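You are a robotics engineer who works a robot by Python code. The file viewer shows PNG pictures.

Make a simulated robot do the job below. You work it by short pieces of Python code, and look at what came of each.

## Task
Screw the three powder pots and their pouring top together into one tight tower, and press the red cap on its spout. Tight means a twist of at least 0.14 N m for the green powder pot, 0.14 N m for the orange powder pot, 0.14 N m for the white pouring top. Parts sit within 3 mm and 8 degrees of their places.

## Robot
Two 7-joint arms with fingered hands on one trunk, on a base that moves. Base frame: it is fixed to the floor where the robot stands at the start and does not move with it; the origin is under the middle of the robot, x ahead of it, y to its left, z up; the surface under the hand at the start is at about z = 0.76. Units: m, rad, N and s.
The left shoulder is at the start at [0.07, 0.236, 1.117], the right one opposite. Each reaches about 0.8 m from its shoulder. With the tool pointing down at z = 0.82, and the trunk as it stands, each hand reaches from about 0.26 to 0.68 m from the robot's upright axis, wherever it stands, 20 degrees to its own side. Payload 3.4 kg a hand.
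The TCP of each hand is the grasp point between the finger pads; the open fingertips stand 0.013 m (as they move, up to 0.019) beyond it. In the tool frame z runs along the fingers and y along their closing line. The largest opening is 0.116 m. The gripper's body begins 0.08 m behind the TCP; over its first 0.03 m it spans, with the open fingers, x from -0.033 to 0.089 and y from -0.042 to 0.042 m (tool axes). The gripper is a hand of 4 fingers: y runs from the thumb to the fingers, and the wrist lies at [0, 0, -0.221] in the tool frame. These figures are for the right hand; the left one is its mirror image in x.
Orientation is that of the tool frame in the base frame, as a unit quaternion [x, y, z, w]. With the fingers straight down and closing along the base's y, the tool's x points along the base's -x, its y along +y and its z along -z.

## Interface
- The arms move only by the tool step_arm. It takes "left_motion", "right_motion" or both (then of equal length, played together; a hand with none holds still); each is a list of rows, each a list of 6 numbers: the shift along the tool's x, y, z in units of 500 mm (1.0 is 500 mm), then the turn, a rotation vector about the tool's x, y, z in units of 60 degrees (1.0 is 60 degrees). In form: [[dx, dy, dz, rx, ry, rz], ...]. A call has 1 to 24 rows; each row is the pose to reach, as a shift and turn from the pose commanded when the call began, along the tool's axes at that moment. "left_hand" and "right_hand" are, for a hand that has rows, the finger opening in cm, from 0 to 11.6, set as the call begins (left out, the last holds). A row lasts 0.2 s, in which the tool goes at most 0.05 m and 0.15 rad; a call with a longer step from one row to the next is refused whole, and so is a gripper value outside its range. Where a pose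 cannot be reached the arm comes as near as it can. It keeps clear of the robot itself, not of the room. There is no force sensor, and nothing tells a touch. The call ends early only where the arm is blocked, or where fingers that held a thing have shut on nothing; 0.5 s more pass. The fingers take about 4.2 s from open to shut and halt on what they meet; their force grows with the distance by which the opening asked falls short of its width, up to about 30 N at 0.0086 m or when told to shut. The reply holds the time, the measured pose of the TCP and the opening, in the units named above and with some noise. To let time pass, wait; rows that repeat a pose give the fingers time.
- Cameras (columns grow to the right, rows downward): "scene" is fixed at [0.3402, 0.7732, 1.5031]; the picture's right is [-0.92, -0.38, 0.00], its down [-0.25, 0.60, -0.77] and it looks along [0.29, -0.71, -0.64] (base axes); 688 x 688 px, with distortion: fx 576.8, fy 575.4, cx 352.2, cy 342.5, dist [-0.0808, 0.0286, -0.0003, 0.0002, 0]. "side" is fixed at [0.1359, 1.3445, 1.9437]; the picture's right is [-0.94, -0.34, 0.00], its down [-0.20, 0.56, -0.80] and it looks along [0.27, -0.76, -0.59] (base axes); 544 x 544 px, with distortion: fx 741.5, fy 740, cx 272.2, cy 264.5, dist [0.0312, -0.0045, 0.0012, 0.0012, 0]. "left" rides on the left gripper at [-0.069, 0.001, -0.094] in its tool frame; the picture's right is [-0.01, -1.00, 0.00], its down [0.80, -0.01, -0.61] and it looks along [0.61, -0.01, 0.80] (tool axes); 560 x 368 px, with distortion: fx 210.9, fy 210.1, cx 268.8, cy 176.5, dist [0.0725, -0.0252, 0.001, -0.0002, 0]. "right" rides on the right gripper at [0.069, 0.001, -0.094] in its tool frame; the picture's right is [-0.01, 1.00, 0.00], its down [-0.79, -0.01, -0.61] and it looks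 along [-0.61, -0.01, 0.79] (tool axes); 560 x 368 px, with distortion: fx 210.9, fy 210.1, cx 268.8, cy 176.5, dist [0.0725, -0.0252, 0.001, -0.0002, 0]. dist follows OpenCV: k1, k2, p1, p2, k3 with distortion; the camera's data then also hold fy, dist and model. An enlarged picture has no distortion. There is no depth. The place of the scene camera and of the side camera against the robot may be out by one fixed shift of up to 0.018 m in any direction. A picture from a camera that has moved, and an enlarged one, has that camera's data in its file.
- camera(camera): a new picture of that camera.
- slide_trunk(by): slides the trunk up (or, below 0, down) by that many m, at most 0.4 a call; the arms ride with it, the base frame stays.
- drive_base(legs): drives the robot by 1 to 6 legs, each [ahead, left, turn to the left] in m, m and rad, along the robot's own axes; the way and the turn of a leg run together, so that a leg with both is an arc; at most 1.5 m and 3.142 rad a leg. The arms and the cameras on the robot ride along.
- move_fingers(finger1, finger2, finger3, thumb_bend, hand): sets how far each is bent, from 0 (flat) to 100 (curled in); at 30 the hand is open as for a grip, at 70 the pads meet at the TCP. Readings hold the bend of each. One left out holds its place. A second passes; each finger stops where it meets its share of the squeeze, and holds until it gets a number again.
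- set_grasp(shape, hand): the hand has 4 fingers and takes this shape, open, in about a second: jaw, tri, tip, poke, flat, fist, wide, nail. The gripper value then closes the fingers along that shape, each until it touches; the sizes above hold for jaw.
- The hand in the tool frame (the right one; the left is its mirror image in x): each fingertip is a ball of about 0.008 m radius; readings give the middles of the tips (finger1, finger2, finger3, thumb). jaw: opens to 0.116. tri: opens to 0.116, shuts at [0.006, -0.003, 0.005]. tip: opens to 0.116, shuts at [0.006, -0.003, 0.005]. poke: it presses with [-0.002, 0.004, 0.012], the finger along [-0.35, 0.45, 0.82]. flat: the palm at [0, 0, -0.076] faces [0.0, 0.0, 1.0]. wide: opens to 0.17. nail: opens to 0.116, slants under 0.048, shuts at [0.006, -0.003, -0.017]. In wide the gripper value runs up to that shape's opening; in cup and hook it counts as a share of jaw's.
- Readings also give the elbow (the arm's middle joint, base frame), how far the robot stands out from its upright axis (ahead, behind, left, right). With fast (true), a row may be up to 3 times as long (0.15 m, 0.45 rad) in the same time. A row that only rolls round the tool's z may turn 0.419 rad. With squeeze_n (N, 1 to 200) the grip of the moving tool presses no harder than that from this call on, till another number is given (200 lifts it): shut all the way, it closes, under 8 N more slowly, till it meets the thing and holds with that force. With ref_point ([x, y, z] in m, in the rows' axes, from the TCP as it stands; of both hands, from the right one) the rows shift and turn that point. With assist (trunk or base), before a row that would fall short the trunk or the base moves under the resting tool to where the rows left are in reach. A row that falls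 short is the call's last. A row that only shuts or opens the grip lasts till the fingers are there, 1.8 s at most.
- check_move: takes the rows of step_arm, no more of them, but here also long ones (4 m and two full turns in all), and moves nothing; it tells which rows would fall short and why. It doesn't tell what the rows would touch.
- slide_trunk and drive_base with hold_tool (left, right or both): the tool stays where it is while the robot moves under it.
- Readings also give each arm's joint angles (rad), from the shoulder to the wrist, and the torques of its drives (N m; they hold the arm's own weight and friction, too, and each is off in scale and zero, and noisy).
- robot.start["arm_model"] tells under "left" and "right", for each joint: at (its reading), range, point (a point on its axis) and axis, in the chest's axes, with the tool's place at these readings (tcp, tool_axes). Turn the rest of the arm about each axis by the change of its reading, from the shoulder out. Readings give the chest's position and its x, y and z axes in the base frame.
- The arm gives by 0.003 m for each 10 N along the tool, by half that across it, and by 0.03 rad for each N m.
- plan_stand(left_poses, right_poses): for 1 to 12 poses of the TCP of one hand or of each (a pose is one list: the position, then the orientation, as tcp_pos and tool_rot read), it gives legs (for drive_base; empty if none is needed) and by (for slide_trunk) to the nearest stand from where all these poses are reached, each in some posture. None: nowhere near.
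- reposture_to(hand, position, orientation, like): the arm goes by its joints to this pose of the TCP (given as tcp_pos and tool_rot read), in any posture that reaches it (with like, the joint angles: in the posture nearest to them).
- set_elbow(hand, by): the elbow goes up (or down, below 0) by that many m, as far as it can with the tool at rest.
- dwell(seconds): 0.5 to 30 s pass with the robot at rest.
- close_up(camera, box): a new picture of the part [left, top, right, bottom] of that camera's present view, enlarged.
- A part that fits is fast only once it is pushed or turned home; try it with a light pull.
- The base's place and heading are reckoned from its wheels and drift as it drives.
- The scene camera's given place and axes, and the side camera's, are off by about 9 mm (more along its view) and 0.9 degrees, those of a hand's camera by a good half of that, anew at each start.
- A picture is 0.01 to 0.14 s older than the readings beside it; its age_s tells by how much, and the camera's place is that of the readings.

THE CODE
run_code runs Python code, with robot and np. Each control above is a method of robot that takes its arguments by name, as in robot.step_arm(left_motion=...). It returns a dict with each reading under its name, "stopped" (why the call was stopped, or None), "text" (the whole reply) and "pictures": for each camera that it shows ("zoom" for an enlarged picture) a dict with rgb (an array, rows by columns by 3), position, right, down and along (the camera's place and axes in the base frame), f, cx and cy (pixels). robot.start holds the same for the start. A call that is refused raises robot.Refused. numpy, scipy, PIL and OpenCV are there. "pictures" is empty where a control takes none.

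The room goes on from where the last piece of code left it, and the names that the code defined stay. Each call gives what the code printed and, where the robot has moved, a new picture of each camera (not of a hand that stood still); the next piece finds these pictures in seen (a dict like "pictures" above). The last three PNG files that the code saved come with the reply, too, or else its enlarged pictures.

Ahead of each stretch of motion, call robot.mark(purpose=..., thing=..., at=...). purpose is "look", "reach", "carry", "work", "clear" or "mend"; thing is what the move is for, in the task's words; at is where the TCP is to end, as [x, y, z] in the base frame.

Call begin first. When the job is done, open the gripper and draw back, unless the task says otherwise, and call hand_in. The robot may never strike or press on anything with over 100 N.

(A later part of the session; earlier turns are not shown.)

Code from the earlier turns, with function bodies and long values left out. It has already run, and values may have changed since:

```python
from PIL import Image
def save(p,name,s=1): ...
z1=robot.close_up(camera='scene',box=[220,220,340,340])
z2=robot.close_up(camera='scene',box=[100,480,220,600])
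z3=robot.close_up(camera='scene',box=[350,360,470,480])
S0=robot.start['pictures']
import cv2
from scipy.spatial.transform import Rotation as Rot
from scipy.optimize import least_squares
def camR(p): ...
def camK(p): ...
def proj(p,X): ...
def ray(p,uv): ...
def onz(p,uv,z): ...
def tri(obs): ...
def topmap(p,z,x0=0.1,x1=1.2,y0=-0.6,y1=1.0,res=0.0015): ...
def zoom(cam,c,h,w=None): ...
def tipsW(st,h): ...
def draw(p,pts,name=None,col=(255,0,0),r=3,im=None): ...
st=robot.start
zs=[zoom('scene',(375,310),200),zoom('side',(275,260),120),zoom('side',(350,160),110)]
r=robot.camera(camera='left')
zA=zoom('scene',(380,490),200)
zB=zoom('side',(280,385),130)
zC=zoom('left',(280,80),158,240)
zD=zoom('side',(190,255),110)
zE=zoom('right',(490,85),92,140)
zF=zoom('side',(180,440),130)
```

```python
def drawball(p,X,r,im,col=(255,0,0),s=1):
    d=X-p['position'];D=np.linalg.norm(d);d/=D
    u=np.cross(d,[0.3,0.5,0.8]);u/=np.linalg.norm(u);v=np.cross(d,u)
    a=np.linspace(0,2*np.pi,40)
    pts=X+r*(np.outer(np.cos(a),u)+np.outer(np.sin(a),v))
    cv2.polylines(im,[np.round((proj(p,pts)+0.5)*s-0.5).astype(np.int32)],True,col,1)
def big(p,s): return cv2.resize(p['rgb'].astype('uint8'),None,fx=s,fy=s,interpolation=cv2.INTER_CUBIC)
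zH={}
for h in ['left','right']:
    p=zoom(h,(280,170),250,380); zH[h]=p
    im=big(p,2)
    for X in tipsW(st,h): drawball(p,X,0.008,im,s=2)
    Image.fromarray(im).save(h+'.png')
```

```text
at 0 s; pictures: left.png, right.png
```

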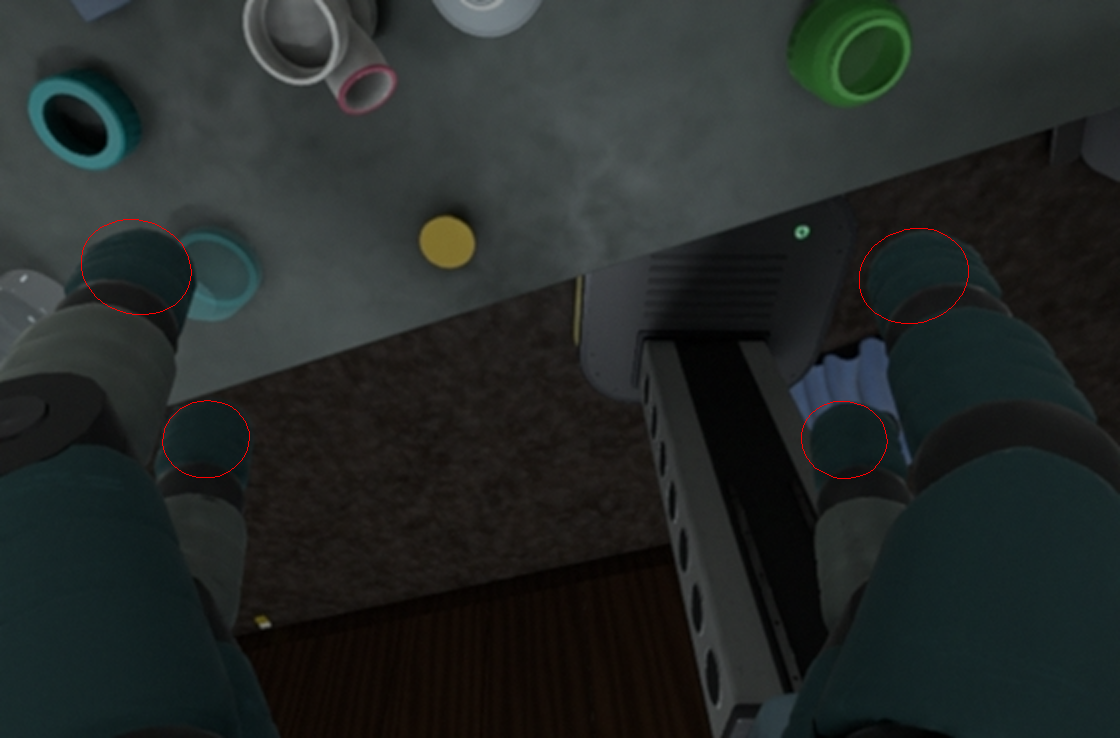

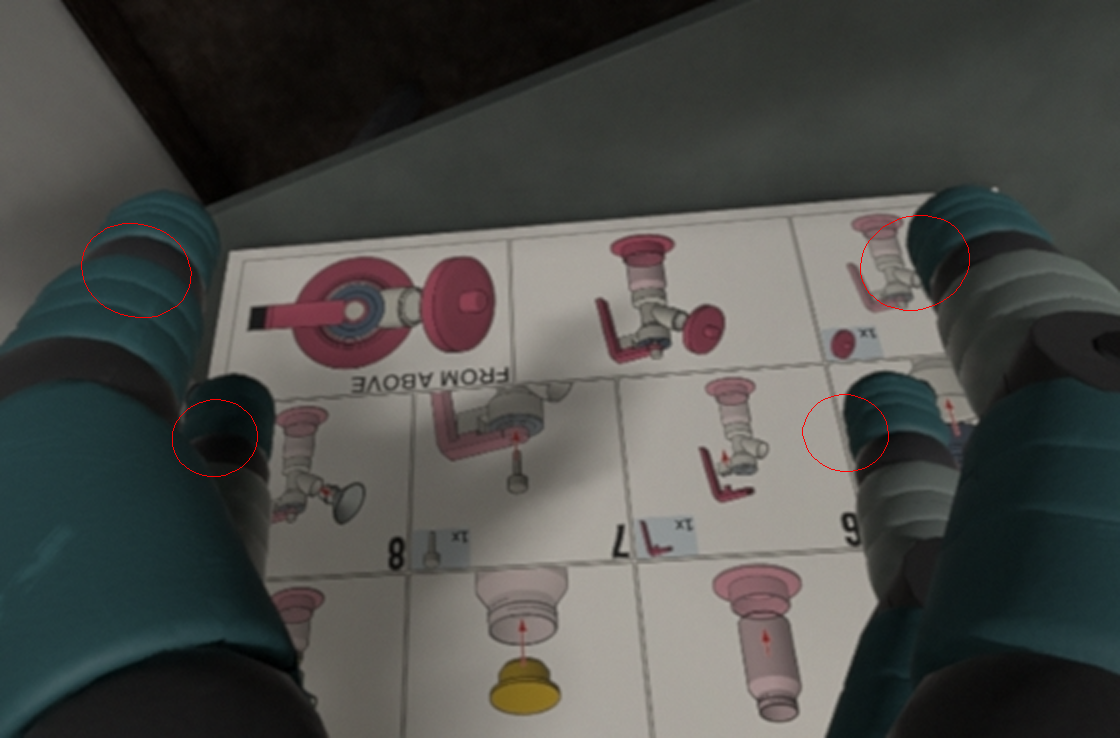

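```python
CAMS=['scene','side','left','right']
CAL={c:np.zeros(6) for c in CAMS}
def corr(p,cam,cal=None):
    c=(cal or CAL)[cam]
    R=camR(p); u,_,vt=np.linalg.svd(R); R=u@vt
    q=dict(p); q['position']=np.array(p['position'])+c[:3]@R
    R2=Rot.from_rotvec(c[3:]).as_matrix()@R
    q['right'],q['down'],q['along']=R2
    return q
h2=lambda *a:(np.array(a,float)+0.5)/2-0.5
Z1,Z2,Z3=[z['pictures']['zoom'] for z in (z1,z2,z3)]
nom={'right':np.array([[.019,.066,.005],[-.019,.066,.005],[-.019,-.066,.005],[.019,-.066,.005]])}
nom['left']=nom['right']*[-1,1,1]
def tipsN(st,h): return np.array(st[h+'_tcp_pos'])+nom[h]@Rot.from_quat(st[h+'_tool_rot']).as_matrix().T
TL,TR=tipsN(st,'left'),tipsN(st,'right')
# known points: (cam,pic,uv,X,sigma px)
KN=[('scene',zs[0],(254,573),TL[0],4),('scene',zs[0],(368,607),TL[1],4),('scene',zs[0],(498,359),TL[2],4),
('side',zs[1],(194,453),TL[0],3),('side',zs[1],(281,473),TL[1],3),('side',zs[1],(383,286),TL[2],3),
('side',zs[2],(175,471),TR[1],3),('side',zs[2],(248,484),TR[0],3),('side',zs[2],(313,356),TR[3],3)]
for uv,X in zip([(142,274),(209,438),(850,439),(917,276)],TL): KN.append(('left',zH['left'],h2(*uv),X,2))
for uv,X in zip([(961,229),(885,407),(234,411),(169,235)],TR): KN.append(('right',zH['right'],h2(*uv),X,2))
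PT={
'yellow':[('scene',zA,(574.5,614),1),('side',zB,(466,467),1),('left',zC,h2(380,584),1)],
'pump':[('scene',zA,(193,513),1.5),('side',zB,(154,379),1.5),('left',zC,h2(133,251),1.5)],
'pumppink':[('scene',zA,(293.5,523),1.5),('side',zB,(234.5,396),1.5),('left',zC,h2(253,342),1.5)],
'funnel':[('scene',zA,(233.5,352),1.5),('side',zB,(179,277),1.5),('left',zC,h2(432,160),1.5)],
'led':[('scene',S0['scene'],(567,540),0.7),('side',S0['side'],(444,453),0.7),('left',zC,h2(941,568),1)],
'sq':[('scene',S0['scene'],(277.5,655),0.7),('side',zF,(429.5,446),1),('left',S0['left'],(112,33),0.7)],
'ring':[('scene',S0['scene'],(265.5,339),0.7),('side',zD,(262,431),1)],
'T_corner':[('scene',Z1,(75,144),2),('side',zD,(72,49),2)],
's1top':[('side',zD,(451,83),2),('scene',S0['scene'],(312,243),4)],
'T_s1back':[('scene',zs[0],(85,517),2),('side',zD,(397,508),2)],
's1low':[('scene',zs[0],(413,586),3),('side',zs[1],(340,518),3),('right',zE,h2(88,551),4)],
's2top':[('side',S0['side'],(92,387),1),('scene',S0['scene'],(49,522),1)],
's2low':[('side',zF,(315,443),2),('scene',S0['scene'],(238,645),1)],
}
# horizontal circles: name -> (object, list of (cam,pic,pts)); 'T_' lies on the table
CI={
'g_rim':('green',[('scene',Z3,[(316,262),(378,221),(451,275),(388,319)]),('side',zB,[(341,43),(376,20),(413,45),(378,68)]),('left',zC,[h2(990,315),h2(1068,229),h2(1113,275),h2(1034,361)]),('right',zE,[h2(987,285),h2(1055,343),h2(1060,153)])]),
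'T_g':('green',[('scene',Z3,[(282,392),(375,462),(461,400),(310,441),(435,443)]),('side',zB,[(327,117),(376,149),(423,118)]),('right',zE,[h2(631,225),h2(680,115),h2(790,3)]),('left',zC,[h2(920,285)])]),
'b_rim':('blue',[('scene',Z1,[(253,262),(314,228),(371,256),(309,291)]),('side',zD,[(226,136),(268,113),(309,134),(266,158)])]),
'T_b':('blue',[('scene',Z1,[(246,368),(318,403),(398,355),(275,396),(370,389)]),('side',zD,[(220,211),(272,238),(327,206)])]),
'w_rim':('white',[('scene',Z1,[(354,160),(376,149),(397,159),(375,170)]),('side',zD,[(288,60),(304,51),(320,59),(304,68)])]),
'T_w':('white',[('scene',Z1,[(429,240),(385,263),(412,257)]),('side',zD,[(341,115),(312,133),(330,128)])]),
'o_rim':('orange',[('scene',Z2,[(183,385),(272,306),(325,352),(236,429)])]),
'T_o':('orange',[('scene',Z2,[(409,490),(295,595),(375,560),(240,579)])]),
'c_top':('cap',[('scene',Z2,[(388,148),(443,103),(481,133),(428,179)]),('side',zF,[(65,119),(91,97),(115,116)])]),
'T_c':('cap',[('scene',Z2,[(488,160),(435,209),(472,195),(400,192)]),('side',zF,[(90,152),(116,130)])]),
}
OB={'green':[.49,.125],'blue':[.93,-.18],'white':[.945,-.265],'orange':[.745,.505],'cap':[.775,.415]}
def circres(q,pts,c,z,r):
    P=np.atleast_2d(onz(q,pts,z)); d=P[:,:2]-c; n=np.linalg.norm(d,axis=1,keepdims=True); u=d/n
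    A=np.c_[c+u*r,np.full(len(P),z)]; B=A+np.c_[-u[:,1],u[:,0],0*n]*1e-4
    a=proj(q,A);t=proj(q,B)-a;t/=np.linalg.norm(t,axis=1,keepdims=True);e=np.array(pts,float)-a
    return e[:,0]*t[:,1]-e[:,1]*t[:,0]
def solve(V,fun,**kw):
    ks=list(V);sz=[np.size(V[k]) for k in ks];o=np.cumsum([0]+sz)
    un=lambda x:{k:x[o[i]:o[i+1]] for i,k in enumerate(ks)}
    s=least_squares(lambda x:np.concatenate([np.ravel(r) for r in fun(un(x)).values()]),np.concatenate([np.ravel(V[k]) for k in ks]).astype(float),x_scale=0.01,**kw)
    sd=np.sqrt(np.diag(np.linalg.pinv(s.jac.T@s.jac)))
    return un(s.x),un(sd),fun(un(s.x))
def ba(V):
    R={}
    for c in CAMS: R['pr'+c]=V[c]/(np.array([.012,.012,.015,.011,.011,.011]) if c in('scene','side') else np.array([.005,.005,.006,.006,.006,.006]))
    for i,(c,p,uv,X,s) in enumerate(KN): R['kn%d'%i]=(proj(corr(p,c,V),X)[0]-uv)/s
    for k,ob in PT.items():
        R[k]=np.concatenate([(proj(corr(p,c,V),V[k])[0]-uv)/s for c,p,uv,s in ob])
        if k[:2]=='T_': R[k+'z']=(V[k][2]-V['zt'])/0.001
    for k,(o,ob) in CI.items():
        z=V['zt'][0] if k[:2]=='T_' else V[k][1]
        R[k]=np.concatenate([circres(corr(p,c,V),pts,V[o],z,V[k][0])/1.5 for c,p,pts in ob])
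    R['zt']=(V['zt']-0.76)/0.005
    return R
V={c:np.zeros(6) for c in CAMS};V['zt']=[0.76]
for k,ob in PT.items(): V[k]=tri([(p,uv) for c,p,uv,s in ob])[0]
for k in OB: V[k]=OB[k]
for k in CI: V[k]=[0.025] if k[:2]=='T_' else [0.02,0.775 if k=='c_top' else 0.815]
V,SD,RES=solve(V,ba)
for k in V: print(k,V[k],SD[k])
for k in RES: print(k,np.round(RES[k],1))
```

```text
scene [ 0.0065  0.0064  0.0014 -0.0107  0.003   0.0011] [0.0016 0.0018 0.0033 0.0025 0.0022 0.0029]
side [ 0.0149  0.0048  0.0023 -0.0011  0.0026 -0.0055] [0.0034 0.0038 0.0063 0.0025 0.0022 0.0028]
left [ 0.0002 -0.0009  0.0004  0.0065  0.0071 -0.0028] [0.0006 0.0006 0.0006 0.0034 0.0031 0.0026]
right [-0.0054  0.0049  0.0038  0.0013  0.0053  0.0026] [0.0008 0.0007 0.0006 0.0046 0.0046 0.0032]
zt [0.7627] [0.0016]
yellow [0.367  0.3602 0.7774] [0.0012 0.0012 0.0018]
pump [0.5054 0.4159 0.8466] [0.001  0.0012 0.0016]
pumppink [0.4747 0.3903 0.8198] [0.001  0.0012 0.0018]
funnel [0.5266 0.3275 0.8209] [0.001  0.0011 0.0018]
led [ 0.143  -0.123   0.2512] [0.0029 0.0052 0.0075]
sq [0.5243 0.5475 0.7807] [0.0013 0.0017 0.0018]
ring [0.831  0.0251 0.7789] [0.008  0.014  0.0125]
T_corner [ 1.1075 -0.2943  0.7627] [0.0037 0.0042 0.0019]
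s1top [0.6894 0.0816 1.055 ] [0.0312 0.0688 0.0482]
T_s1back [0.7498 0.0405 0.7627] [0.0019 0.0023 0.0019]
s1low [0.5579 0.0268 0.7674] [0.0013 0.0016 0.002 ]
s2top [0.7219 0.6025 1.0189] [0.0037 0.0029 0.0045]
s2low [0.5802 0.5517 0.7636] [0.0022 0.0031 0.0046]
green [0.4891 0.1235] [0.0009 0.0012]
blue [ 0.9226 -0.1832] [0.0024 0.0027]
white [ 0.9422 -0.2751] [0.0032 0.0031]
orange [0.7383 0.5089] [0.0019 0.002 ]
cap [0.7672 0.4164] [0.0019 0.0019]
g_rim [0.0195 0.8162] [0.0002 0.0014]
T_g [0.0266] [0.0003]
b_rim [0.0232 0.8103] [0.0003 0.0016]
T_b [0.0305] [0.0004]
w_rim [0.0251 0.816 ] [0.0097 0.0063]
T_w [0.0188] [0.0019]
o_rim [0.016  0.8267] [0.0002 0.0017]
T_o [0.0227] [0.0005]
c_top [0.0122 0.7764] [0.0002 0.0017]
T_c [0.012] [0.0003]
prscene [ 0.5  0.5  0.1 -1.   0.3  0.1]
prside [ 1.2  0.4  0.2 -0.1  0.2 -0.5]
prleft [ 0.  -0.2  0.1  1.1  1.2 -0.5]
prright [-1.1  1.   0.6  0.2  0.9  0.4]
kn0 [-0.5 -0.2]
kn1 [ 0.3 -0.4]
kn2 [0.7 0.5]
kn3 [-0.3 -0.1]
kn4 [ 0.5 -0.1]
kn5 [0.8 0.4]
kn6 [-0.9 -0.1]
kn7 [-0.2 -0. ]
kn8 [0.7 0. ]
kn9 [-0.1 -0.4]
kn10 [0.3 0. ]
kn11 [-0.5  0.2]
kn12 [ 0.1 -0.4]
kn13 [0.1 0. ]
kn14 [0.1 0.1]
kn15 [ 0.1 -0. ]
kn16 [-0.4  0.2]
yellow [-0.  -0.4 -0.2  0.5  0.1  0.5]
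pump [-0.4  0.2 -0.4 -0.2  0.5  0.7]
pumppink [-0.   0.4 -0.3 -0.4  0.3  0.2]
funnel [-0.4 -0.  -0.1  0.1  0.3  0.5]
led [-0.3  0.3  0.2 -0.2  0.2  0.2]
sq [ 0.5 -1.   0.6  0.6 -1.  -1.1]
ring [ 0.2  0.5 -0.1 -0.2]
T_corner [-0.1  0.   0.2 -0.1]
T_cornerz [-0.]
s1top [ 0.  -0.  -0.2  0.2]
T_s1back [-0.   0.7  0.  -0.6]
T_s1backz [-0.]
s1low [ 0.2  0.  -0.2 -0.  -0.   0. ]
s2top [-0.3 -0.4  0.1  0.2]
s2low [ 0.3  0.1 -0.4 -0.2]
g_rim [ 0.1  0.4  0.2 -0.6  0.   0.1 -0.2 -0.3 -0.1 -0.3  0.3 -0.5  0.6 -0.5
  0.2]
T_g [ 0.2  0.1 -0.6 -0.4  1.4  0.1  0.3 -0.1 -0.8  0.6 -1.   0.7]
b_rim [ 0.1 -0.3 -0.1 -0.2  0.1  0.3  0.   0.3]
T_b [-0.3 -0.2 -0.2  0.2  0.8  0.3 -1.   0.2]
w_rim [-0.7  7.3 -1.3 -6.7  0.2  6.7 -0.3 -4.6]
T_w [-0.1  0.1  0.   0.3 -0.2 -0.2]
o_rim [-0.2  0.3 -0.3  0.3]
T_o [ 0.2  0.4 -0.4 -0.2]
c_top [ 0.5  0.1 -0.6  0.7 -0.4 -0.1 -0.8]
T_c [ 0.5  0.2 -0.2 -0.6 -0.4  0.5]
zt [0.5]
at 0 s; pictures: none, as the robot has not moved
```

```python
V['white']=np.array([0.94,-0.265]);V['w_rim']=np.array([0.009,0.80])
c=onz(corr(Z1,'scene',V),(375.5,159.5),0.80);V['white']=c[:2]
V,SD,RES=solve(V,ba)
for k in CAMS+['zt']+list(OB)+list(CI): print(k,V[k],SD[k])
print(RES['w_rim'],RES['T_w'])
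for c in CAMS: CAL[c]=V[c].copy()
ZT=V['zt'][0]
def ring(c,z,r,n=72):
    a=np.linspace(0,2*np.pi,n);return np.c_[c[0]+r*np.cos(a),c[1]+r*np.sin(a),np.full(n,z)]
def overlay(q,items,name,s=2,crop=None):
    im=big(q,s)
    for c,z0,prof in items:
        for h,r in prof:
            for uv in (proj(q,ring(c,z0+h,r))+0.5)*s-0.5:
                if abs(uv).max()<1e4: cv2.circle(im,(int(round(uv[0])),int(round(uv[1]))),1,(255,255,0),-1)
    if crop: im=im[crop[1]*s:crop[3]*s,crop[0]*s:crop[2]*s]
    Image.fromarray(im).save(name)
PROF={'green':[(0,.0266),(.011,.0266),(.039,.0255),(.045,.0215),(.0535,.0195)],
'blue':[(0,.0305),(.011,.0305),(.034,.0295),(.039,.025),(.0476,.0232)],
'orange':[(0,.0227),(.011,.0227),(.050,.022),(.0555,.018),(.064,.016)],
'white':[(0,.0195),(.011,.0195),(.027,.009),(.038,.009)],'cap':[(0,.012),(.0137,.012)]}
overlay(corr(Z1,'scene'),[(V['blue'],ZT,PROF['blue']),(V['white'],ZT,PROF['white'])],'a.png',3,(200,120,480,420))
overlay(corr(Z2,'scene'),[(V['orange'],ZT,PROF['orange']),(V['cap'],ZT,PROF['cap'])],'b.png',2,(120,80,540,620))
overlay(corr(Z3,'scene'),[(V['green'],ZT,PROF['green'])],'c.png',3,(240,190,520,490))
```

```text
scene [ 0.0066  0.0059  0.0012 -0.01    0.0031  0.0012] [0.0016 0.0018 0.0033 0.0024 0.0022 0.0028]
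side [ 0.015   0.0046  0.0016 -0.001   0.0027 -0.0054] [0.0034 0.0038 0.0063 0.0025 0.0022 0.0028]
left [ 0.0003 -0.001   0.0004  0.0066  0.0075 -0.0026] [0.0006 0.0006 0.0006 0.0034 0.0031 0.0026]
right [-0.0054  0.005   0.0038  0.0011  0.0051  0.0027] [0.0008 0.0007 0.0006 0.0046 0.0046 0.0032]
zt [0.7626] [0.0016]
green [0.489  0.1237] [0.0009 0.0012]
blue [ 0.9224 -0.1826] [0.0024 0.0027]
white [ 0.9431 -0.2747] [0.0026 0.0031]
orange [0.7384 0.5091] [0.0018 0.002 ]
cap [0.7672 0.4166] [0.0019 0.0019]
g_rim [0.0195 0.8161] [0.0002 0.0014]
T_g [0.0266] [0.0003]
b_rim [0.0232 0.8103] [0.0003 0.0016]
T_b [0.0305] [0.0004]
w_rim [0.009  0.8012] [0.0003 0.0017]
T_w [0.0197] [0.0008]
o_rim [0.016  0.8267] [0.0002 0.0017]
T_o [0.0227] [0.0005]
c_top [0.0122 0.7763] [0.0002 0.0017]
T_c [0.012] [0.0003]
[-0.1605  0.3051  0.3372  0.2794  0.0197 -0.1119 -0.5417 -0.1355] [-0.2449  0.1203 -0.3244  0.3442  0.2346  0.068 ]
at 0 s; pictures: a.png, b.png, c.png
```

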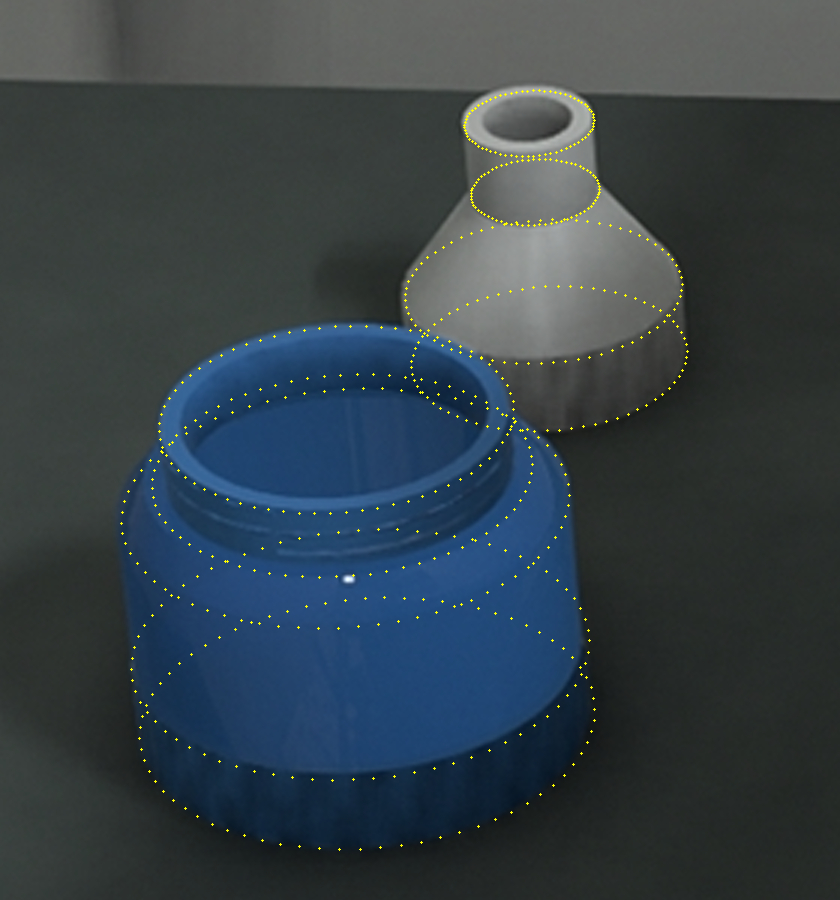

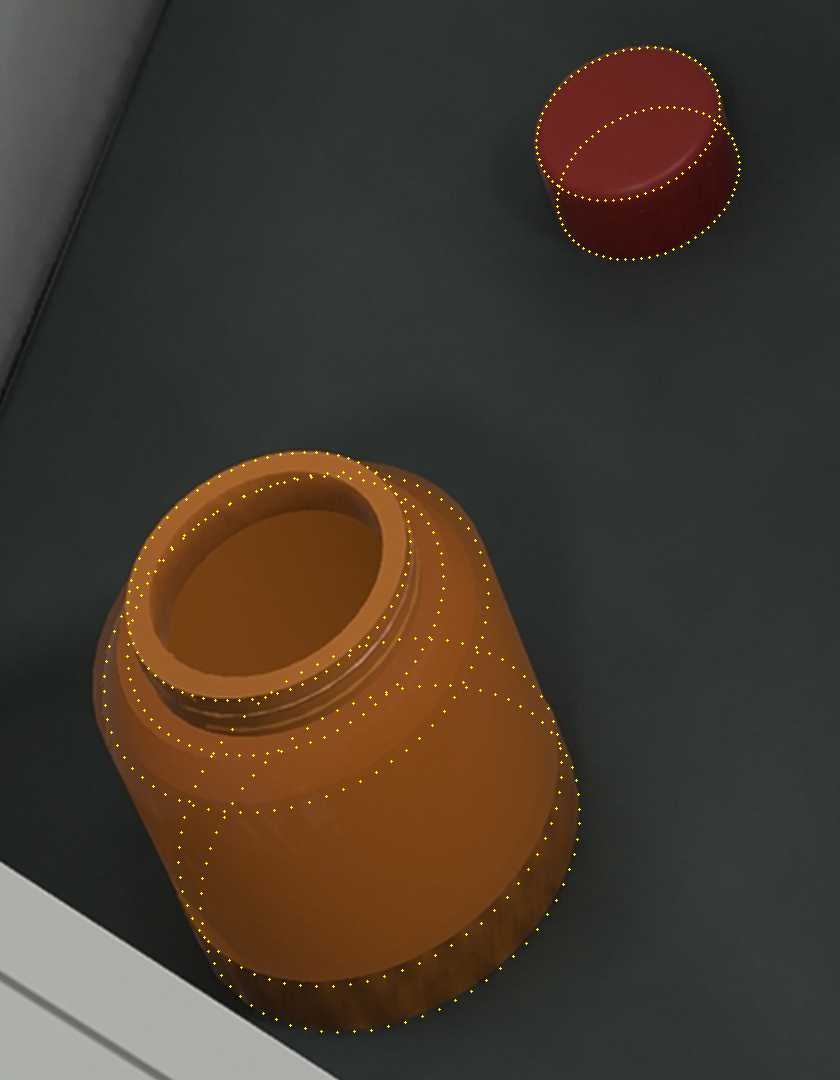

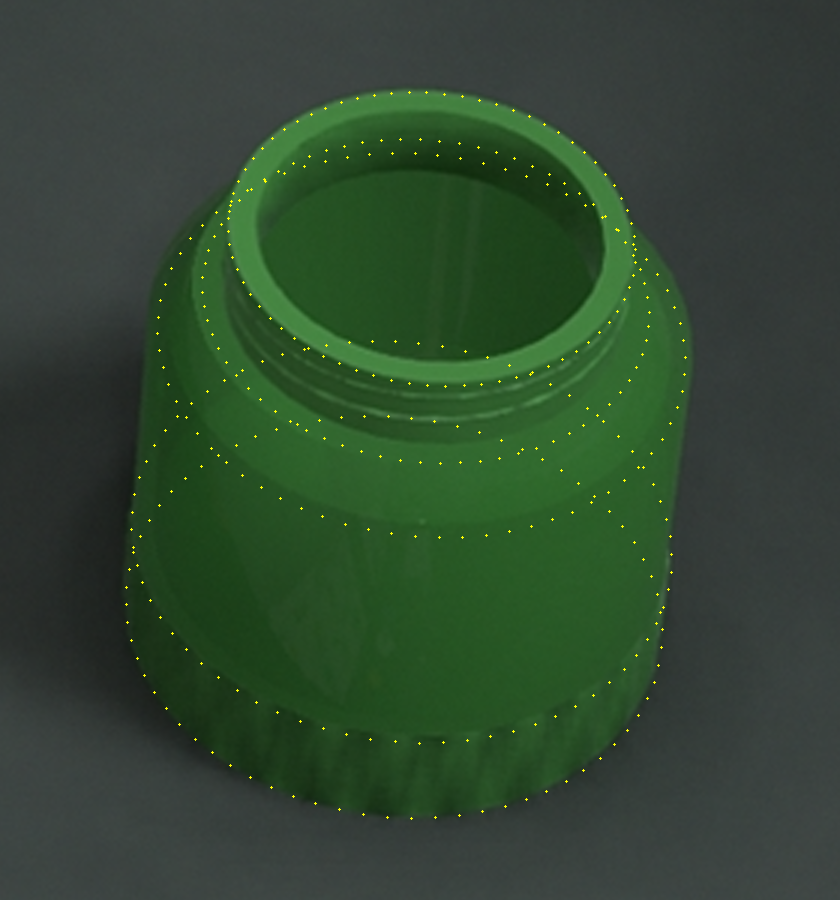

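```python
p=zoom('right',(230,75),150,228)
im=np.clip((p['rgb']/255.)**0.6*400,0,255).astype('uint8');Image.fromarray(im).resize((1120,736)).save('a.png')
p=zoom('right',(360,50),100,152)
im=np.clip((p['rgb']/255.)**0.6*400,0,255).astype('uint8');Image.fromarray(im).resize((1120,736)).save('b.png')
print(onz(corr(zH['right'],'right'),h2(400,110),0))
# hand outline on plane y=tool centre
q=corr(zs[2],'side');tc=np.array(st['right_tcp_pos'])
for nm,uv,dy in [('box low outer',(150,226),0.012),('box top outer',(151,174),0.012),('cam outer',(446,220),0.012),('cam low',(410,260),0.012),('cam inner',(384,238),0.012),('cam top',(428,195),-0.012),('wrist ring',(200,160),0)]:
    v=ray(q,uv)[0];t=(tc[1]+dy-q['position'][1])/v[1];print(nm,(q['position']+t*v-tc)*[-1,1,-1])
e=onz(corr(S0['scene'],'scene'),[(507,687),(458,330)],ZT);print(e,np.degrees(np.arctan2(e[1,0]-e[0,0],e[0,1]-e[1,1])))
e=onz(corr(Z1,'scene'),[(75,144)],ZT),onz(corr(Z2,'scene'),[(48,460)],ZT);e=np.array(e);print(e,np.degrees(np.arctan2(e[0,0]-e[1,0],e[1,1]-e[0,1])))
print(onz(corr(S0['side'],'side'),[(275,136),(226,216)],1.02))
print([m for m in dir(robot) if not m.startswith('_')])
```

```text
[ 0.7006 -0.438   0.    ]
box low outer [-0.0501  0.012  -0.0964]
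box top outer [-0.0507  0.012  -0.1243]
cam outer [ 0.094   0.012  -0.1245]
cam low [ 0.0786  0.012  -0.1006]
cam inner [ 0.0653  0.012  -0.11  ]
cam top [ 0.0799 -0.012  -0.1235]
wrist ring [-0.0298 -0.     -0.1295]
[[ 0.261   0.4728  0.7626]
 [ 0.4907 -0.1704  0.7626]] 19.652720318726466
[[ 1.107  -0.2934  0.7626]
 [ 0.8082  0.5246  0.7626]] 20.06462543287392
[[ 0.7445 -0.3893  1.02  ]
 [ 0.7141  0.0289  1.02  ]]
['Refused', 'start']
at 0 s; pictures: a.png, b.png
```

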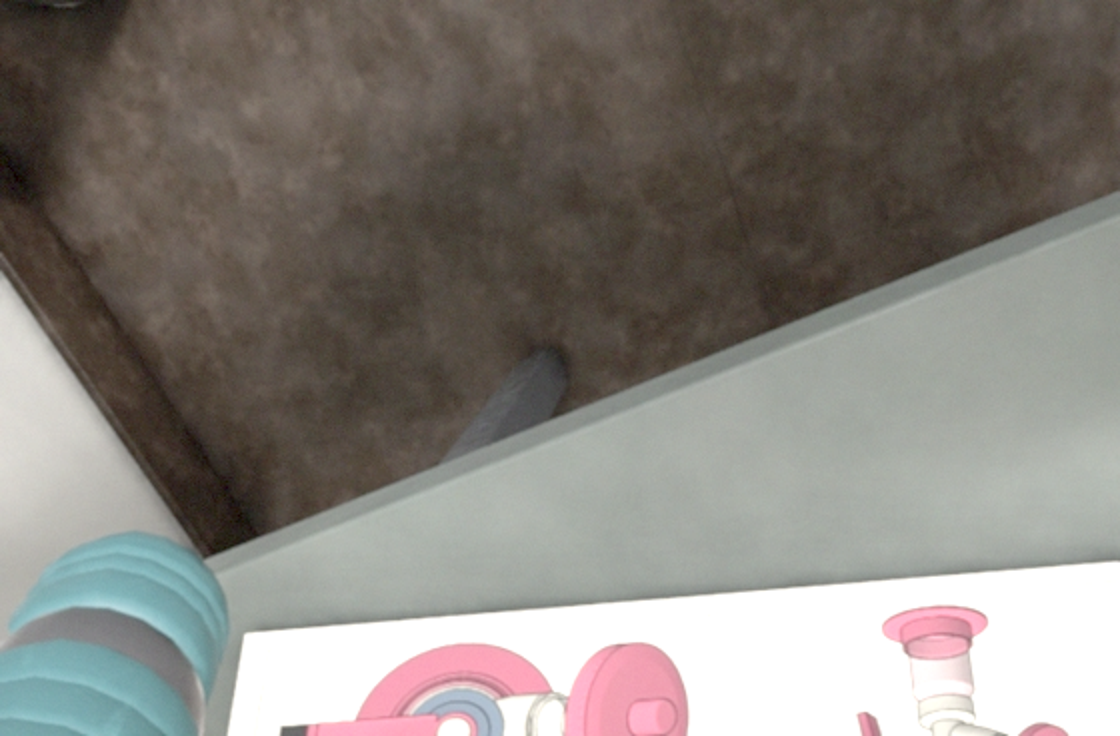

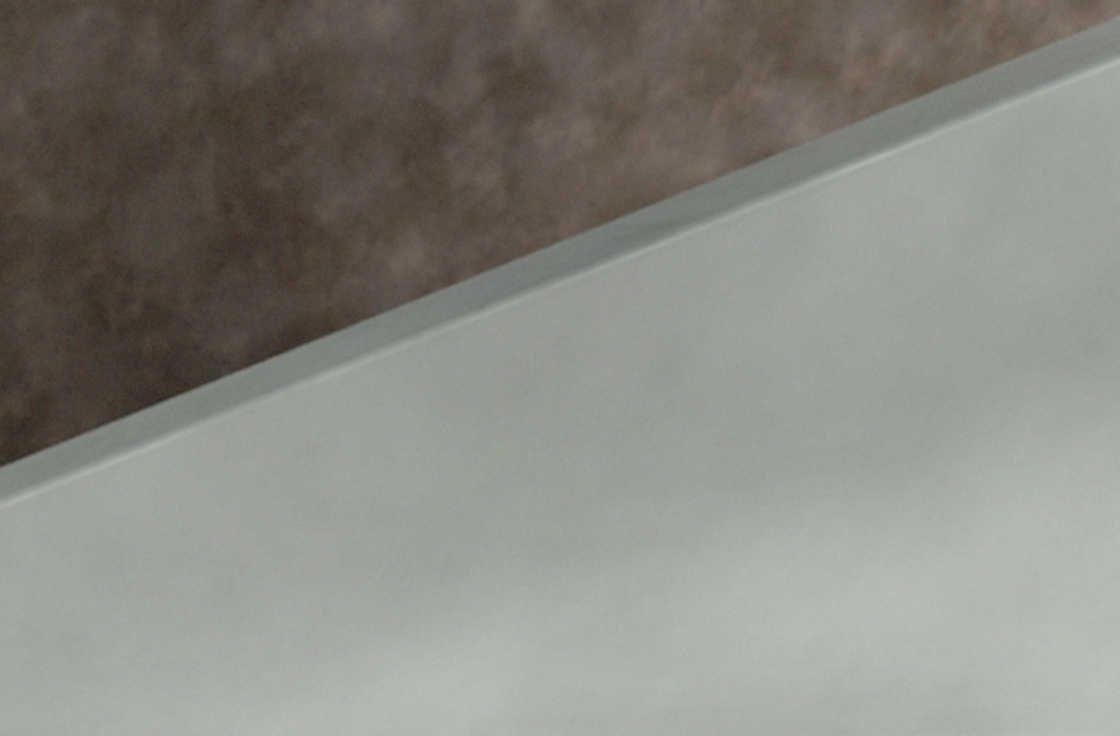

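```python
from scipy.spatial.transform import Slerp
AM=robot.start['arm_model']
TH=np.radians(19.9);nv=np.array([np.cos(TH),np.sin(TH)]);tv=np.array([-nv[1],nv[0]])
ab=lambda p:np.array([np.dot(p[:2],nv),np.dot(p[:2],tv)])
xy=lambda a,b:a*nv+b*tv
for k in OB: print(k,ab(V[k]))
def fk(h,q):
    m=AM[h];R=np.eye(3);t=np.zeros(3);P=[];A=[]
    for i in range(7):
        p=np.array(m['point'][i]);a=np.array(m['axis'][i]);a=a/np.linalg.norm(a)
        P.append(R@p+t);A.append(R@a)
        Ri=Rot.from_rotvec(a*(q[i]-m['at'][i])).as_matrix()
        t=t+R@(p-Ri@p);R=R@Ri
    return R@np.array(m['tcp'])+t,R@np.array(m['tool_axes']).T,np.array(P),np.array(A)
Rz=lambda a:Rot.from_euler('z',a).as_matrix()
R0=np.diag([-1.,1,-1])
down=lambda yaw:Rz(yaw)@R0      # yaw 0 = start orientation
def sideL(az,tilt):  # left hand, camera up, fingers pointing along azimuth az, tilted down
    z=np.array([np.cos(az)*np.cos(tilt),np.sin(az)*np.cos(tilt),-np.sin(tilt)])
    y=np.array([-np.sin(az),np.cos(az),0]);return np.c_[np.cross(y,z),y,z]
def ik(h,pos,R,stand,q0,w=0.003):
    a,b,hd,cz=stand;Rc=Rz(hd);pc=np.r_[xy(a,b),cz]
    p=Rc.T@(np.array(pos)-pc);Rt=Rc.T@R;rg=np.array(AM[h]['range'])
    def f(q):
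        x,Rq,_,_=fk(h,q);return np.r_[x-p,0.2*Rot.from_matrix(Rq@Rt.T).as_rotvec(),w*(q-q0)]
    s=least_squares(f,np.clip(q0,rg[:,0]+1e-3,rg[:,1]-1e-3),bounds=(rg[:,0],rg[:,1]))
    return np.round(s.x,2),round(np.linalg.norm(s.fun[:6]),4),np.round(fk(h,s.x)[2][3],3)
qR=np.array([0.7,0.5,-0.7,1.2,-1.5,1.2,1.5]);qL=np.array([0.2,0.4,-0.8,1.2,-1.3,1.0,-0.9])
T=xy(0.49,0.06)
print('blue',ik('right',np.r_[V['blue'],0.795],down(TH),(0.29,-0.25,TH,1.327),qR))
print('white',ik('right',np.r_[V['white'],0.777],down(TH),(0.29,-0.28,TH,1.327),qR))
for W in [(0.12,0.08,TH,1.327),(0.12,0.0,TH,1.327)]:
  print(W)
  for z in (0.795,0.95): print(' T',ik('right',np.r_[T,z],down(TH),W,qR))
  for az in (30,45,60): print(' hold',az,ik('left',np.r_[T,0.807],sideL(TH-np.radians(az),np.radians(10)),W,qL))
print('orange',ik('right',np.r_[V['orange'],0.81],down(TH),(0.24,0.22,TH+0.75,1.327),qR))
print(sideL(0,0))
```

```text
green [ 0.5019 -0.0501]
blue [ 0.8052 -0.4857]
white [ 0.7933 -0.5793]
orange [0.8675 0.2274]
cap [0.8632 0.1306]
blue (array([ 0.76,  0.42, -1.1 ,  0.89, -2.2 ,  1.18,  1.99]), np.float64(0.0001), array([ 0.255, -0.325, -0.18 ]))
white (array([ 0.71,  0.51, -1.07,  0.84, -2.14,  1.11,  1.85]), np.float64(0.0001), array([ 0.242, -0.348, -0.18 ]))
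(0.12, 0.08, np.float64(0.34732052114687156), 1.327)
 T (array([ 0.51,  0.21, -1.21,  1.36, -2.58,  1.39,  2.61]), np.float64(0.0001), array([ 0.209, -0.267, -0.233]))
 T (array([ 0.68,  0.31, -1.15,  1.8 , -2.38,  1.79,  2.78]), np.float64(0.0001), array([ 0.246, -0.295, -0.2  ]))
 hold 30 (array([-0.11,  0.21, -0.98,  1.14, -2.3 , -0.63, -2.18]), np.float64(0.0001), array([ 0.054,  0.271, -0.272]))
 hold 45 (array([ 0.08,  0.38, -1.2 ,  1.16, -2.41, -0.58, -1.91]), np.float64(0.0001), array([ 0.1  ,  0.311, -0.262]))
 hold 60 (array([ 0.34,  0.44, -1.49,  1.09, -2.55, -0.64, -1.59]), np.float64(0.0002), array([ 0.156,  0.327, -0.243]))
(0.12, 0.0, np.float64(0.34732052114687156), 1.327)
 T (array([ 0.6 , -0.06, -1.31,  1.07, -2.56,  1.34,  2.68]), np.float64(0.0001), array([ 0.227, -0.193, -0.219]))
 T (array([ 0.77,  0.05, -1.24,  1.56, -2.39,  1.75,  2.85]), np.float64(0.0001), array([ 0.265, -0.224, -0.19 ]))
 hold 30 (array([-0.14,  0.43, -0.95,  1.26, -2.33, -0.64, -2.04]), np.float64(0.0001), array([ 0.048,  0.328, -0.258]))
 hold 45 (array([ 0.08,  0.57, -1.21,  1.23, -2.46, -0.66, -1.76]), np.float64(0.0001), array([ 0.098,  0.362, -0.242]))
 hold 60 (array([ 0.34,  0.61, -1.5 ,  1.12, -2.63, -0.76, -1.47]), np.float64(0.0002), array([ 0.149,  0.37 , -0.225]))
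orange (array([ 0.55,  0.81, -0.85,  1.04, -2.08,  1.16,  2.4 ]), np.float64(0.0001), array([ 0.19 , -0.42 , -0.163]))
[[-0. -0.  1.]
 [ 0.  1.  0.]
 [-1.  0. -0.]]
at 0 s; pictures: none, as the robot has not moved
```

```python
CMD={};LOG=[]
def pose(h,s=None):
    s=s or st;return np.array(s[h+'_tcp_pos']),Rot.from_quat(s[h+'_tool_rot']).as_matrix()
def sync():
    for h in('left','right'):CMD[h]=pose(h)
def yawof(R): return np.arctan2(-R[1,0],-R[0,0])
def show(hs=('left','right')):
    print('t',st['t'],'stopped',st['stopped'],'base',st['robot x, y, heading'],'chest',st['chest position'])
    for h in hs:
        p,R=pose(h);print(h,p,'err',np.round((p-CMD[h][0])*1000,1),'roterr',np.round(Rot.from_matrix(R@CMD[h][1].T).as_rotvec(),4),'w',st[h+'_gripper_width'],st[h+'_bend'],'\n   q',st[h+'_joint angles'],'tq',st[h+'_joint torques'],'elbow',st[h+'_elbow'])
def upd(r):
    global st
    st=r;LOG.append({k:v for k,v in r.items() if k!='pictures'})
    if r['stopped']: print('STOPPED',r['stopped'])
    return r
def leg(goal,cur=None):
    x,y,h=cur or st['robot x, y, heading'];th=goal[2]-h
    d=Rz(-h)[:2,:2]@(np.array(goal[:2])-[x,y])
    if abs(th)>1e-4: d=np.linalg.solve(np.array([[np.sin(th),np.cos(th)-1],[1-np.cos(th),np.sin(th)]])/th,d)
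    return [float(d[0]),float(d[1]),float(th)]
def drive(a,b,hd,**kw):
    l=leg([*xy(a,b),hd]);print('leg',l);upd(robot.drive_base(legs=[l],**kw));sync()
def mark(p,t,at): robot.mark(purpose=p,thing=t,at=[float(x) for x in at])
def spline(pts,blend=0.5):
    P=[np.array(p,float) for p in pts];out=[P[0]]
    for i in range(1,len(P)-1):
        a,b=P[i-1]-P[i],P[i+1]-P[i];la,lb=np.linalg.norm(a),np.linalg.norm(b)
        r=min(blend,la*(1 if i==1 else .5),lb*(1 if i==len(P)-2 else .5))
        A,B=P[i]+a/la*r,P[i]+b/lb*r
        out+=[(1-u)**2*A+2*u*(1-u)*P[i]+u*u*B for u in np.linspace(0,1,15)]
    out=np.array(out+[P[-1]]);s=np.r_[0,np.cumsum(np.linalg.norm(np.diff(out,axis=0),axis=1)+1e-9)];s/=s[-1]
    return lambda u:np.array([np.interp(u,s,out[:,k]) for k in range(3)])
def path(h,pts,R=None,turn=0.,blend=0.08,span=(0,1)):
    # turn: world yaw made on the way; R: final orientation (rest is blended in)
    p0,Ra=CMD[h];f=spline([p0]+list(pts),blend)
    rv=np.zeros(3) if R is None else Rot.from_matrix((Rz(turn)@Ra).T@R).as_rotvec()
    def g(u):
        w=np.clip((u-span[0])/(span[1]-span[0]),0,1)
        return f(u),Rz(turn*w)@Ra@Rot.from_rotvec(rv*w).as_matrix()
    return g
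def cost(g,v,w):
    U=np.linspace(0,1,201);Q=[g(u) for u in U]
    d=[max(np.linalg.norm(Q[i+1][0]-Q[i][0])/v,Rot.from_matrix(Q[i][1].T@Q[i+1][1]).magnitude()/w)+1e-9 for i in range(200)]
    return U,np.r_[0,np.cumsum(d)]
def prof(n):
    k=np.arange(n);return np.minimum(1,np.minimum(k+1,n-k)/2.5)
def sample(gs,v=0.045,w=0.14,n=None):
    C={h:cost(g,v,w) for h,g in gs.items()};S=max(c[1][-1] for c in C.values())
    if n is None:
        n=1
        while prof(n).sum()<S:n+=1
    s=np.cumsum(prof(n))/prof(n).sum()
    return {h:[gs[h](np.interp(x*C[h][1][-1],C[h][1],C[h][0])) for x in s] for h in gs}
def rows(h,poses):
    p0,Ra=CMD[h]
    return [[float(x) for x in np.r_[Ra.T@(p-p0)/0.5,Rot.from_matrix(Ra.T@R).as_rotvec()/(np.pi/3)]] for p,R in poses]
def play(P,**kw):
    n=len(next(iter(P.values())))
    for i in range(0,n,24):
        a={h+'_motion':rows(h,P[h][i:i+24]) for h in P}
        r=upd(robot.step_arm(**a,**(kw if i==0 else {})))
        for h in P:CMD[h]=P[h][i:i+24][-1]
        if r['stopped']: print(r['text'][:600]);break
    return r
def go(v=0.045,w=0.14,n=None,left=None,right=None,**kw):
    return play(sample({h:g for h,g in(('left',left),('right',right)) if g},v,w,n),**kw)
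def check(v=0.045,w=0.14,left=None,right=None):
    P=sample({h:g for h,g in(('left',left),('right',right)) if g},v,w)
    n=len(next(iter(P.values())));k=1 if n<=24 else 2
    print(n,'rows:',robot.check_move(**{h+'_motion':rows(h,P[h][::-k][::-1]) for h in P})['text'])
sync()
mark('reach','blue powder pot',np.r_[V['blue'],0.795])
upd(robot.slide_trunk(by=0.21));sync();show()
if not st['stopped'] and st['right_tcp_pos'][2]>1.15:
    drive(0.285,-0.255,TH);show();print(ab(st['robot x, y, heading']))
```

```text
t 3.2 stopped None base [0.0002, -0.0011, -0.001] chest [0.0031, 0.0008, 1.3284]
left [0.4884 0.3037 1.3036] err [0. 0. 0.] roterr [0. 0. 0.] w 0.1158 [30.0, 30.0, 30.0, 30.0] 
   q [1.899, 0.925, -1.403, 1.485, -1.395, 2.011, -0.955] tq [11.3, -1.44, 6.14, -0.25, -0.06, 0.03, 0.18] elbow [0.2447, 0.4408, 1.3937]
right [ 0.4989 -0.2126  1.2146] err [0. 0. 0.] roterr [0. 0. 0.] w 0.116 [30.0, 30.0, 30.0, 30.0] 
   q [1.422, 0.733, -1.035, 1.627, -1.667, 2.011, 2.412] tq [12.35, -0.8, 6.03, 0.9, 0.16, 0.06, 0.03] elbow [0.289, -0.4012, 1.3088]
leg [0.3265159809513667, -0.2016572136254007, 0.34832052114687156]
t 6.3 stopped None base [0.3521, -0.1441, 0.344] chest [0.3576, -0.1422, 1.3292]
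left [0.7116 0.3049 1.3044] err [0. 0. 0.] roterr [0. 0. 0.] w 0.1158 [30.0, 30.0, 30.0, 30.0] 
   q [1.901, 0.927, -1.403, 1.485, -1.395, 2.012, -0.955] tq [11.59, -1.63, 6.1, -0.1, -0.03, 0.05, 0.16] elbow [0.436, 0.3504, 1.3913]
right [ 0.895  -0.1791  1.2142] err [0. 0. 0.] roterr [0. 0. 0.] w 0.116 [30.0, 30.0, 30.0, 30.0] 
   q [1.424, 0.733, -1.035, 1.625, -1.667, 2.011, 2.412] tq [11.52, -0.07, 5.98, 0.65, 0.23, 0.01, 0.04] elbow [0.7623, -0.4261, 1.3105]
[ 0.282  -0.2553]
at 6 s; pictures: scene, right, left, side
```

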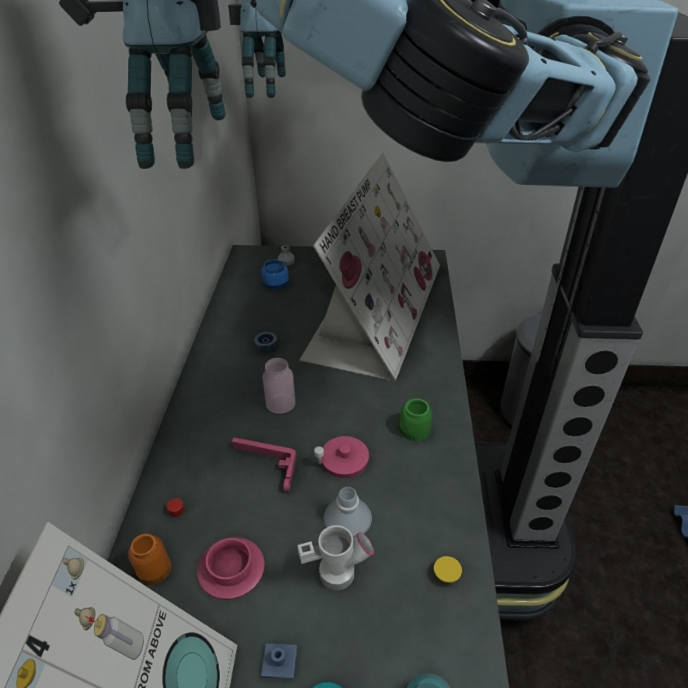

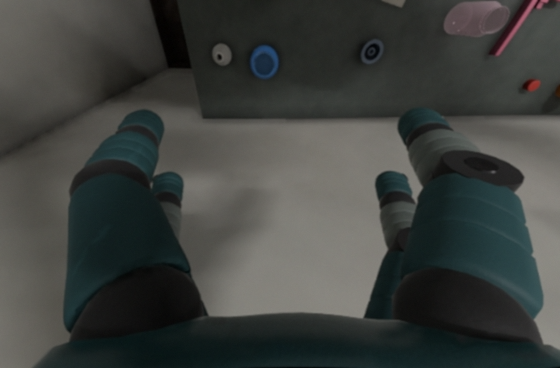

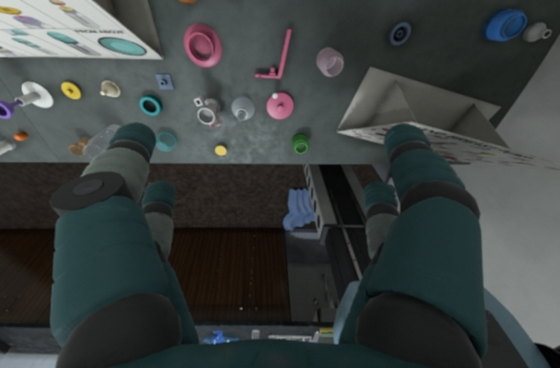

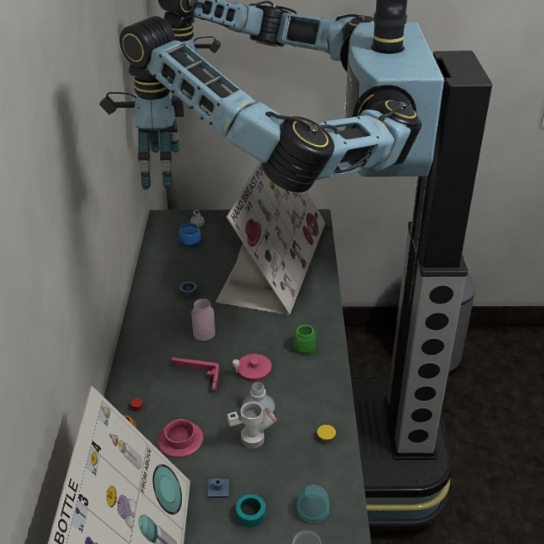

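```python
S1=dict(seen);st1=st
PROF={'green':[(0,.0266),(.0115,.0266),(.0415,.0262),(.0455,.022),(.0535,.0195)],
'blue':[(0,.0303),(.0115,.0303),(.0355,.0298),(.0397,.026),(.0477,.0232)],
'orange':[(0,.0227),(.0115,.0227),(.052,.0225),(.056,.0185),(.064,.016)],
'white':[(0,.0195),(.0115,.0195),(.027,.009),(.0386,.009)],'cap':[(0,.012),(.0137,.012)]}
r1a=zoom('right',(245,60),66,100);r1b=zoom('right',(450,60),132,200);l1a=zoom('left',(250,100),132,200);l1b=zoom('left',(470,70),118,180)
it=[(V[k],ZT,[PROF[k][0],PROF[k][-1]]) for k in OB]
overlay(corr(r1a,'right'),it,'a.png');overlay(corr(l1a,'left'),it,'b.png');overlay(corr(l1b,'left'),it,'c.png')
C=lambda S,c:corr(S[c],c)
print('far top corner',tri([(C(S1,'scene'),(383,154)),(C(S0,'side'),(275,136))]),'far low',onz(C(S1,'scene'),(440,265),0.766))
```

```text
Traceback (most recent call last):
  File "code15", line 7, in <module>
    r1a=zoom('right',(245,60),66,100);r1b=zoom('right',(450,60),132,200);l1a=zoom('left',(250,100),132,200);l1b=zoom('left',(470,70),118,180)
                                          ~~~~^^^^^^^^^^^^^^^^^^^^^^^^^^
  File "code6", line 4, in zoom
    r=robot.close_up(camera=cam,box=[int(round(c[0]-w/2)),int(round(c[1]-h/2)),int(round(c[0]+w/2)),int(round(c[1]+h/2))])
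Refused: -6 is not a number from 0 to 368
at 6 s; pictures: 028_zoom.png
```

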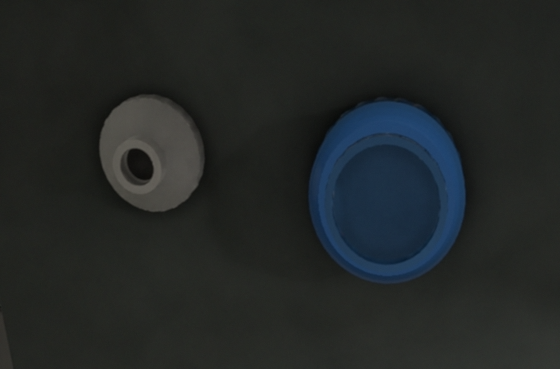

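```python
SZ={'scene':(688,688),'side':(544,544),'left':(560,368),'right':(560,368)}
def zoom(cam,c,h,w=None):
    W,H=SZ[cam];h=min(h,H);w=min(w or h*W/H,W)
    x=np.clip(c[0]-w/2,0,W-w);y=np.clip(c[1]-h/2,0,H-h)
    return robot.close_up(camera=cam,box=[int(x),int(y),int(x+w),int(y+h)])['pictures']['zoom']
r1b=zoom('right',(450,60),132,200);l1a=zoom('left',(250,100),132,200);l1b=zoom('left',(470,70),118,180)
it=[(V[k],ZT,[PROF[k][0],PROF[k][-1]]) for k in OB]
overlay(corr(r1a,'right'),it,'a.png');overlay(corr(l1a,'left'),it,'b.png');overlay(corr(l1b,'left'),it,'c.png')
C=lambda S,c:corr(S[c],c)
print('far top corner',tri([(C(S1,'scene'),(383,154)),(C(S0,'side'),(275,136))]),'far low',onz(C(S1,'scene'),(440,265),0.766))
```

```text
far top corner (array([ 0.7467, -0.3951,  1.0169]), [array([0., 0.]), array([-0., -0.])]) far low [ 0.5934 -0.3955  0.766 ]
at 6 s; pictures: a.png, b.png, c.png
```

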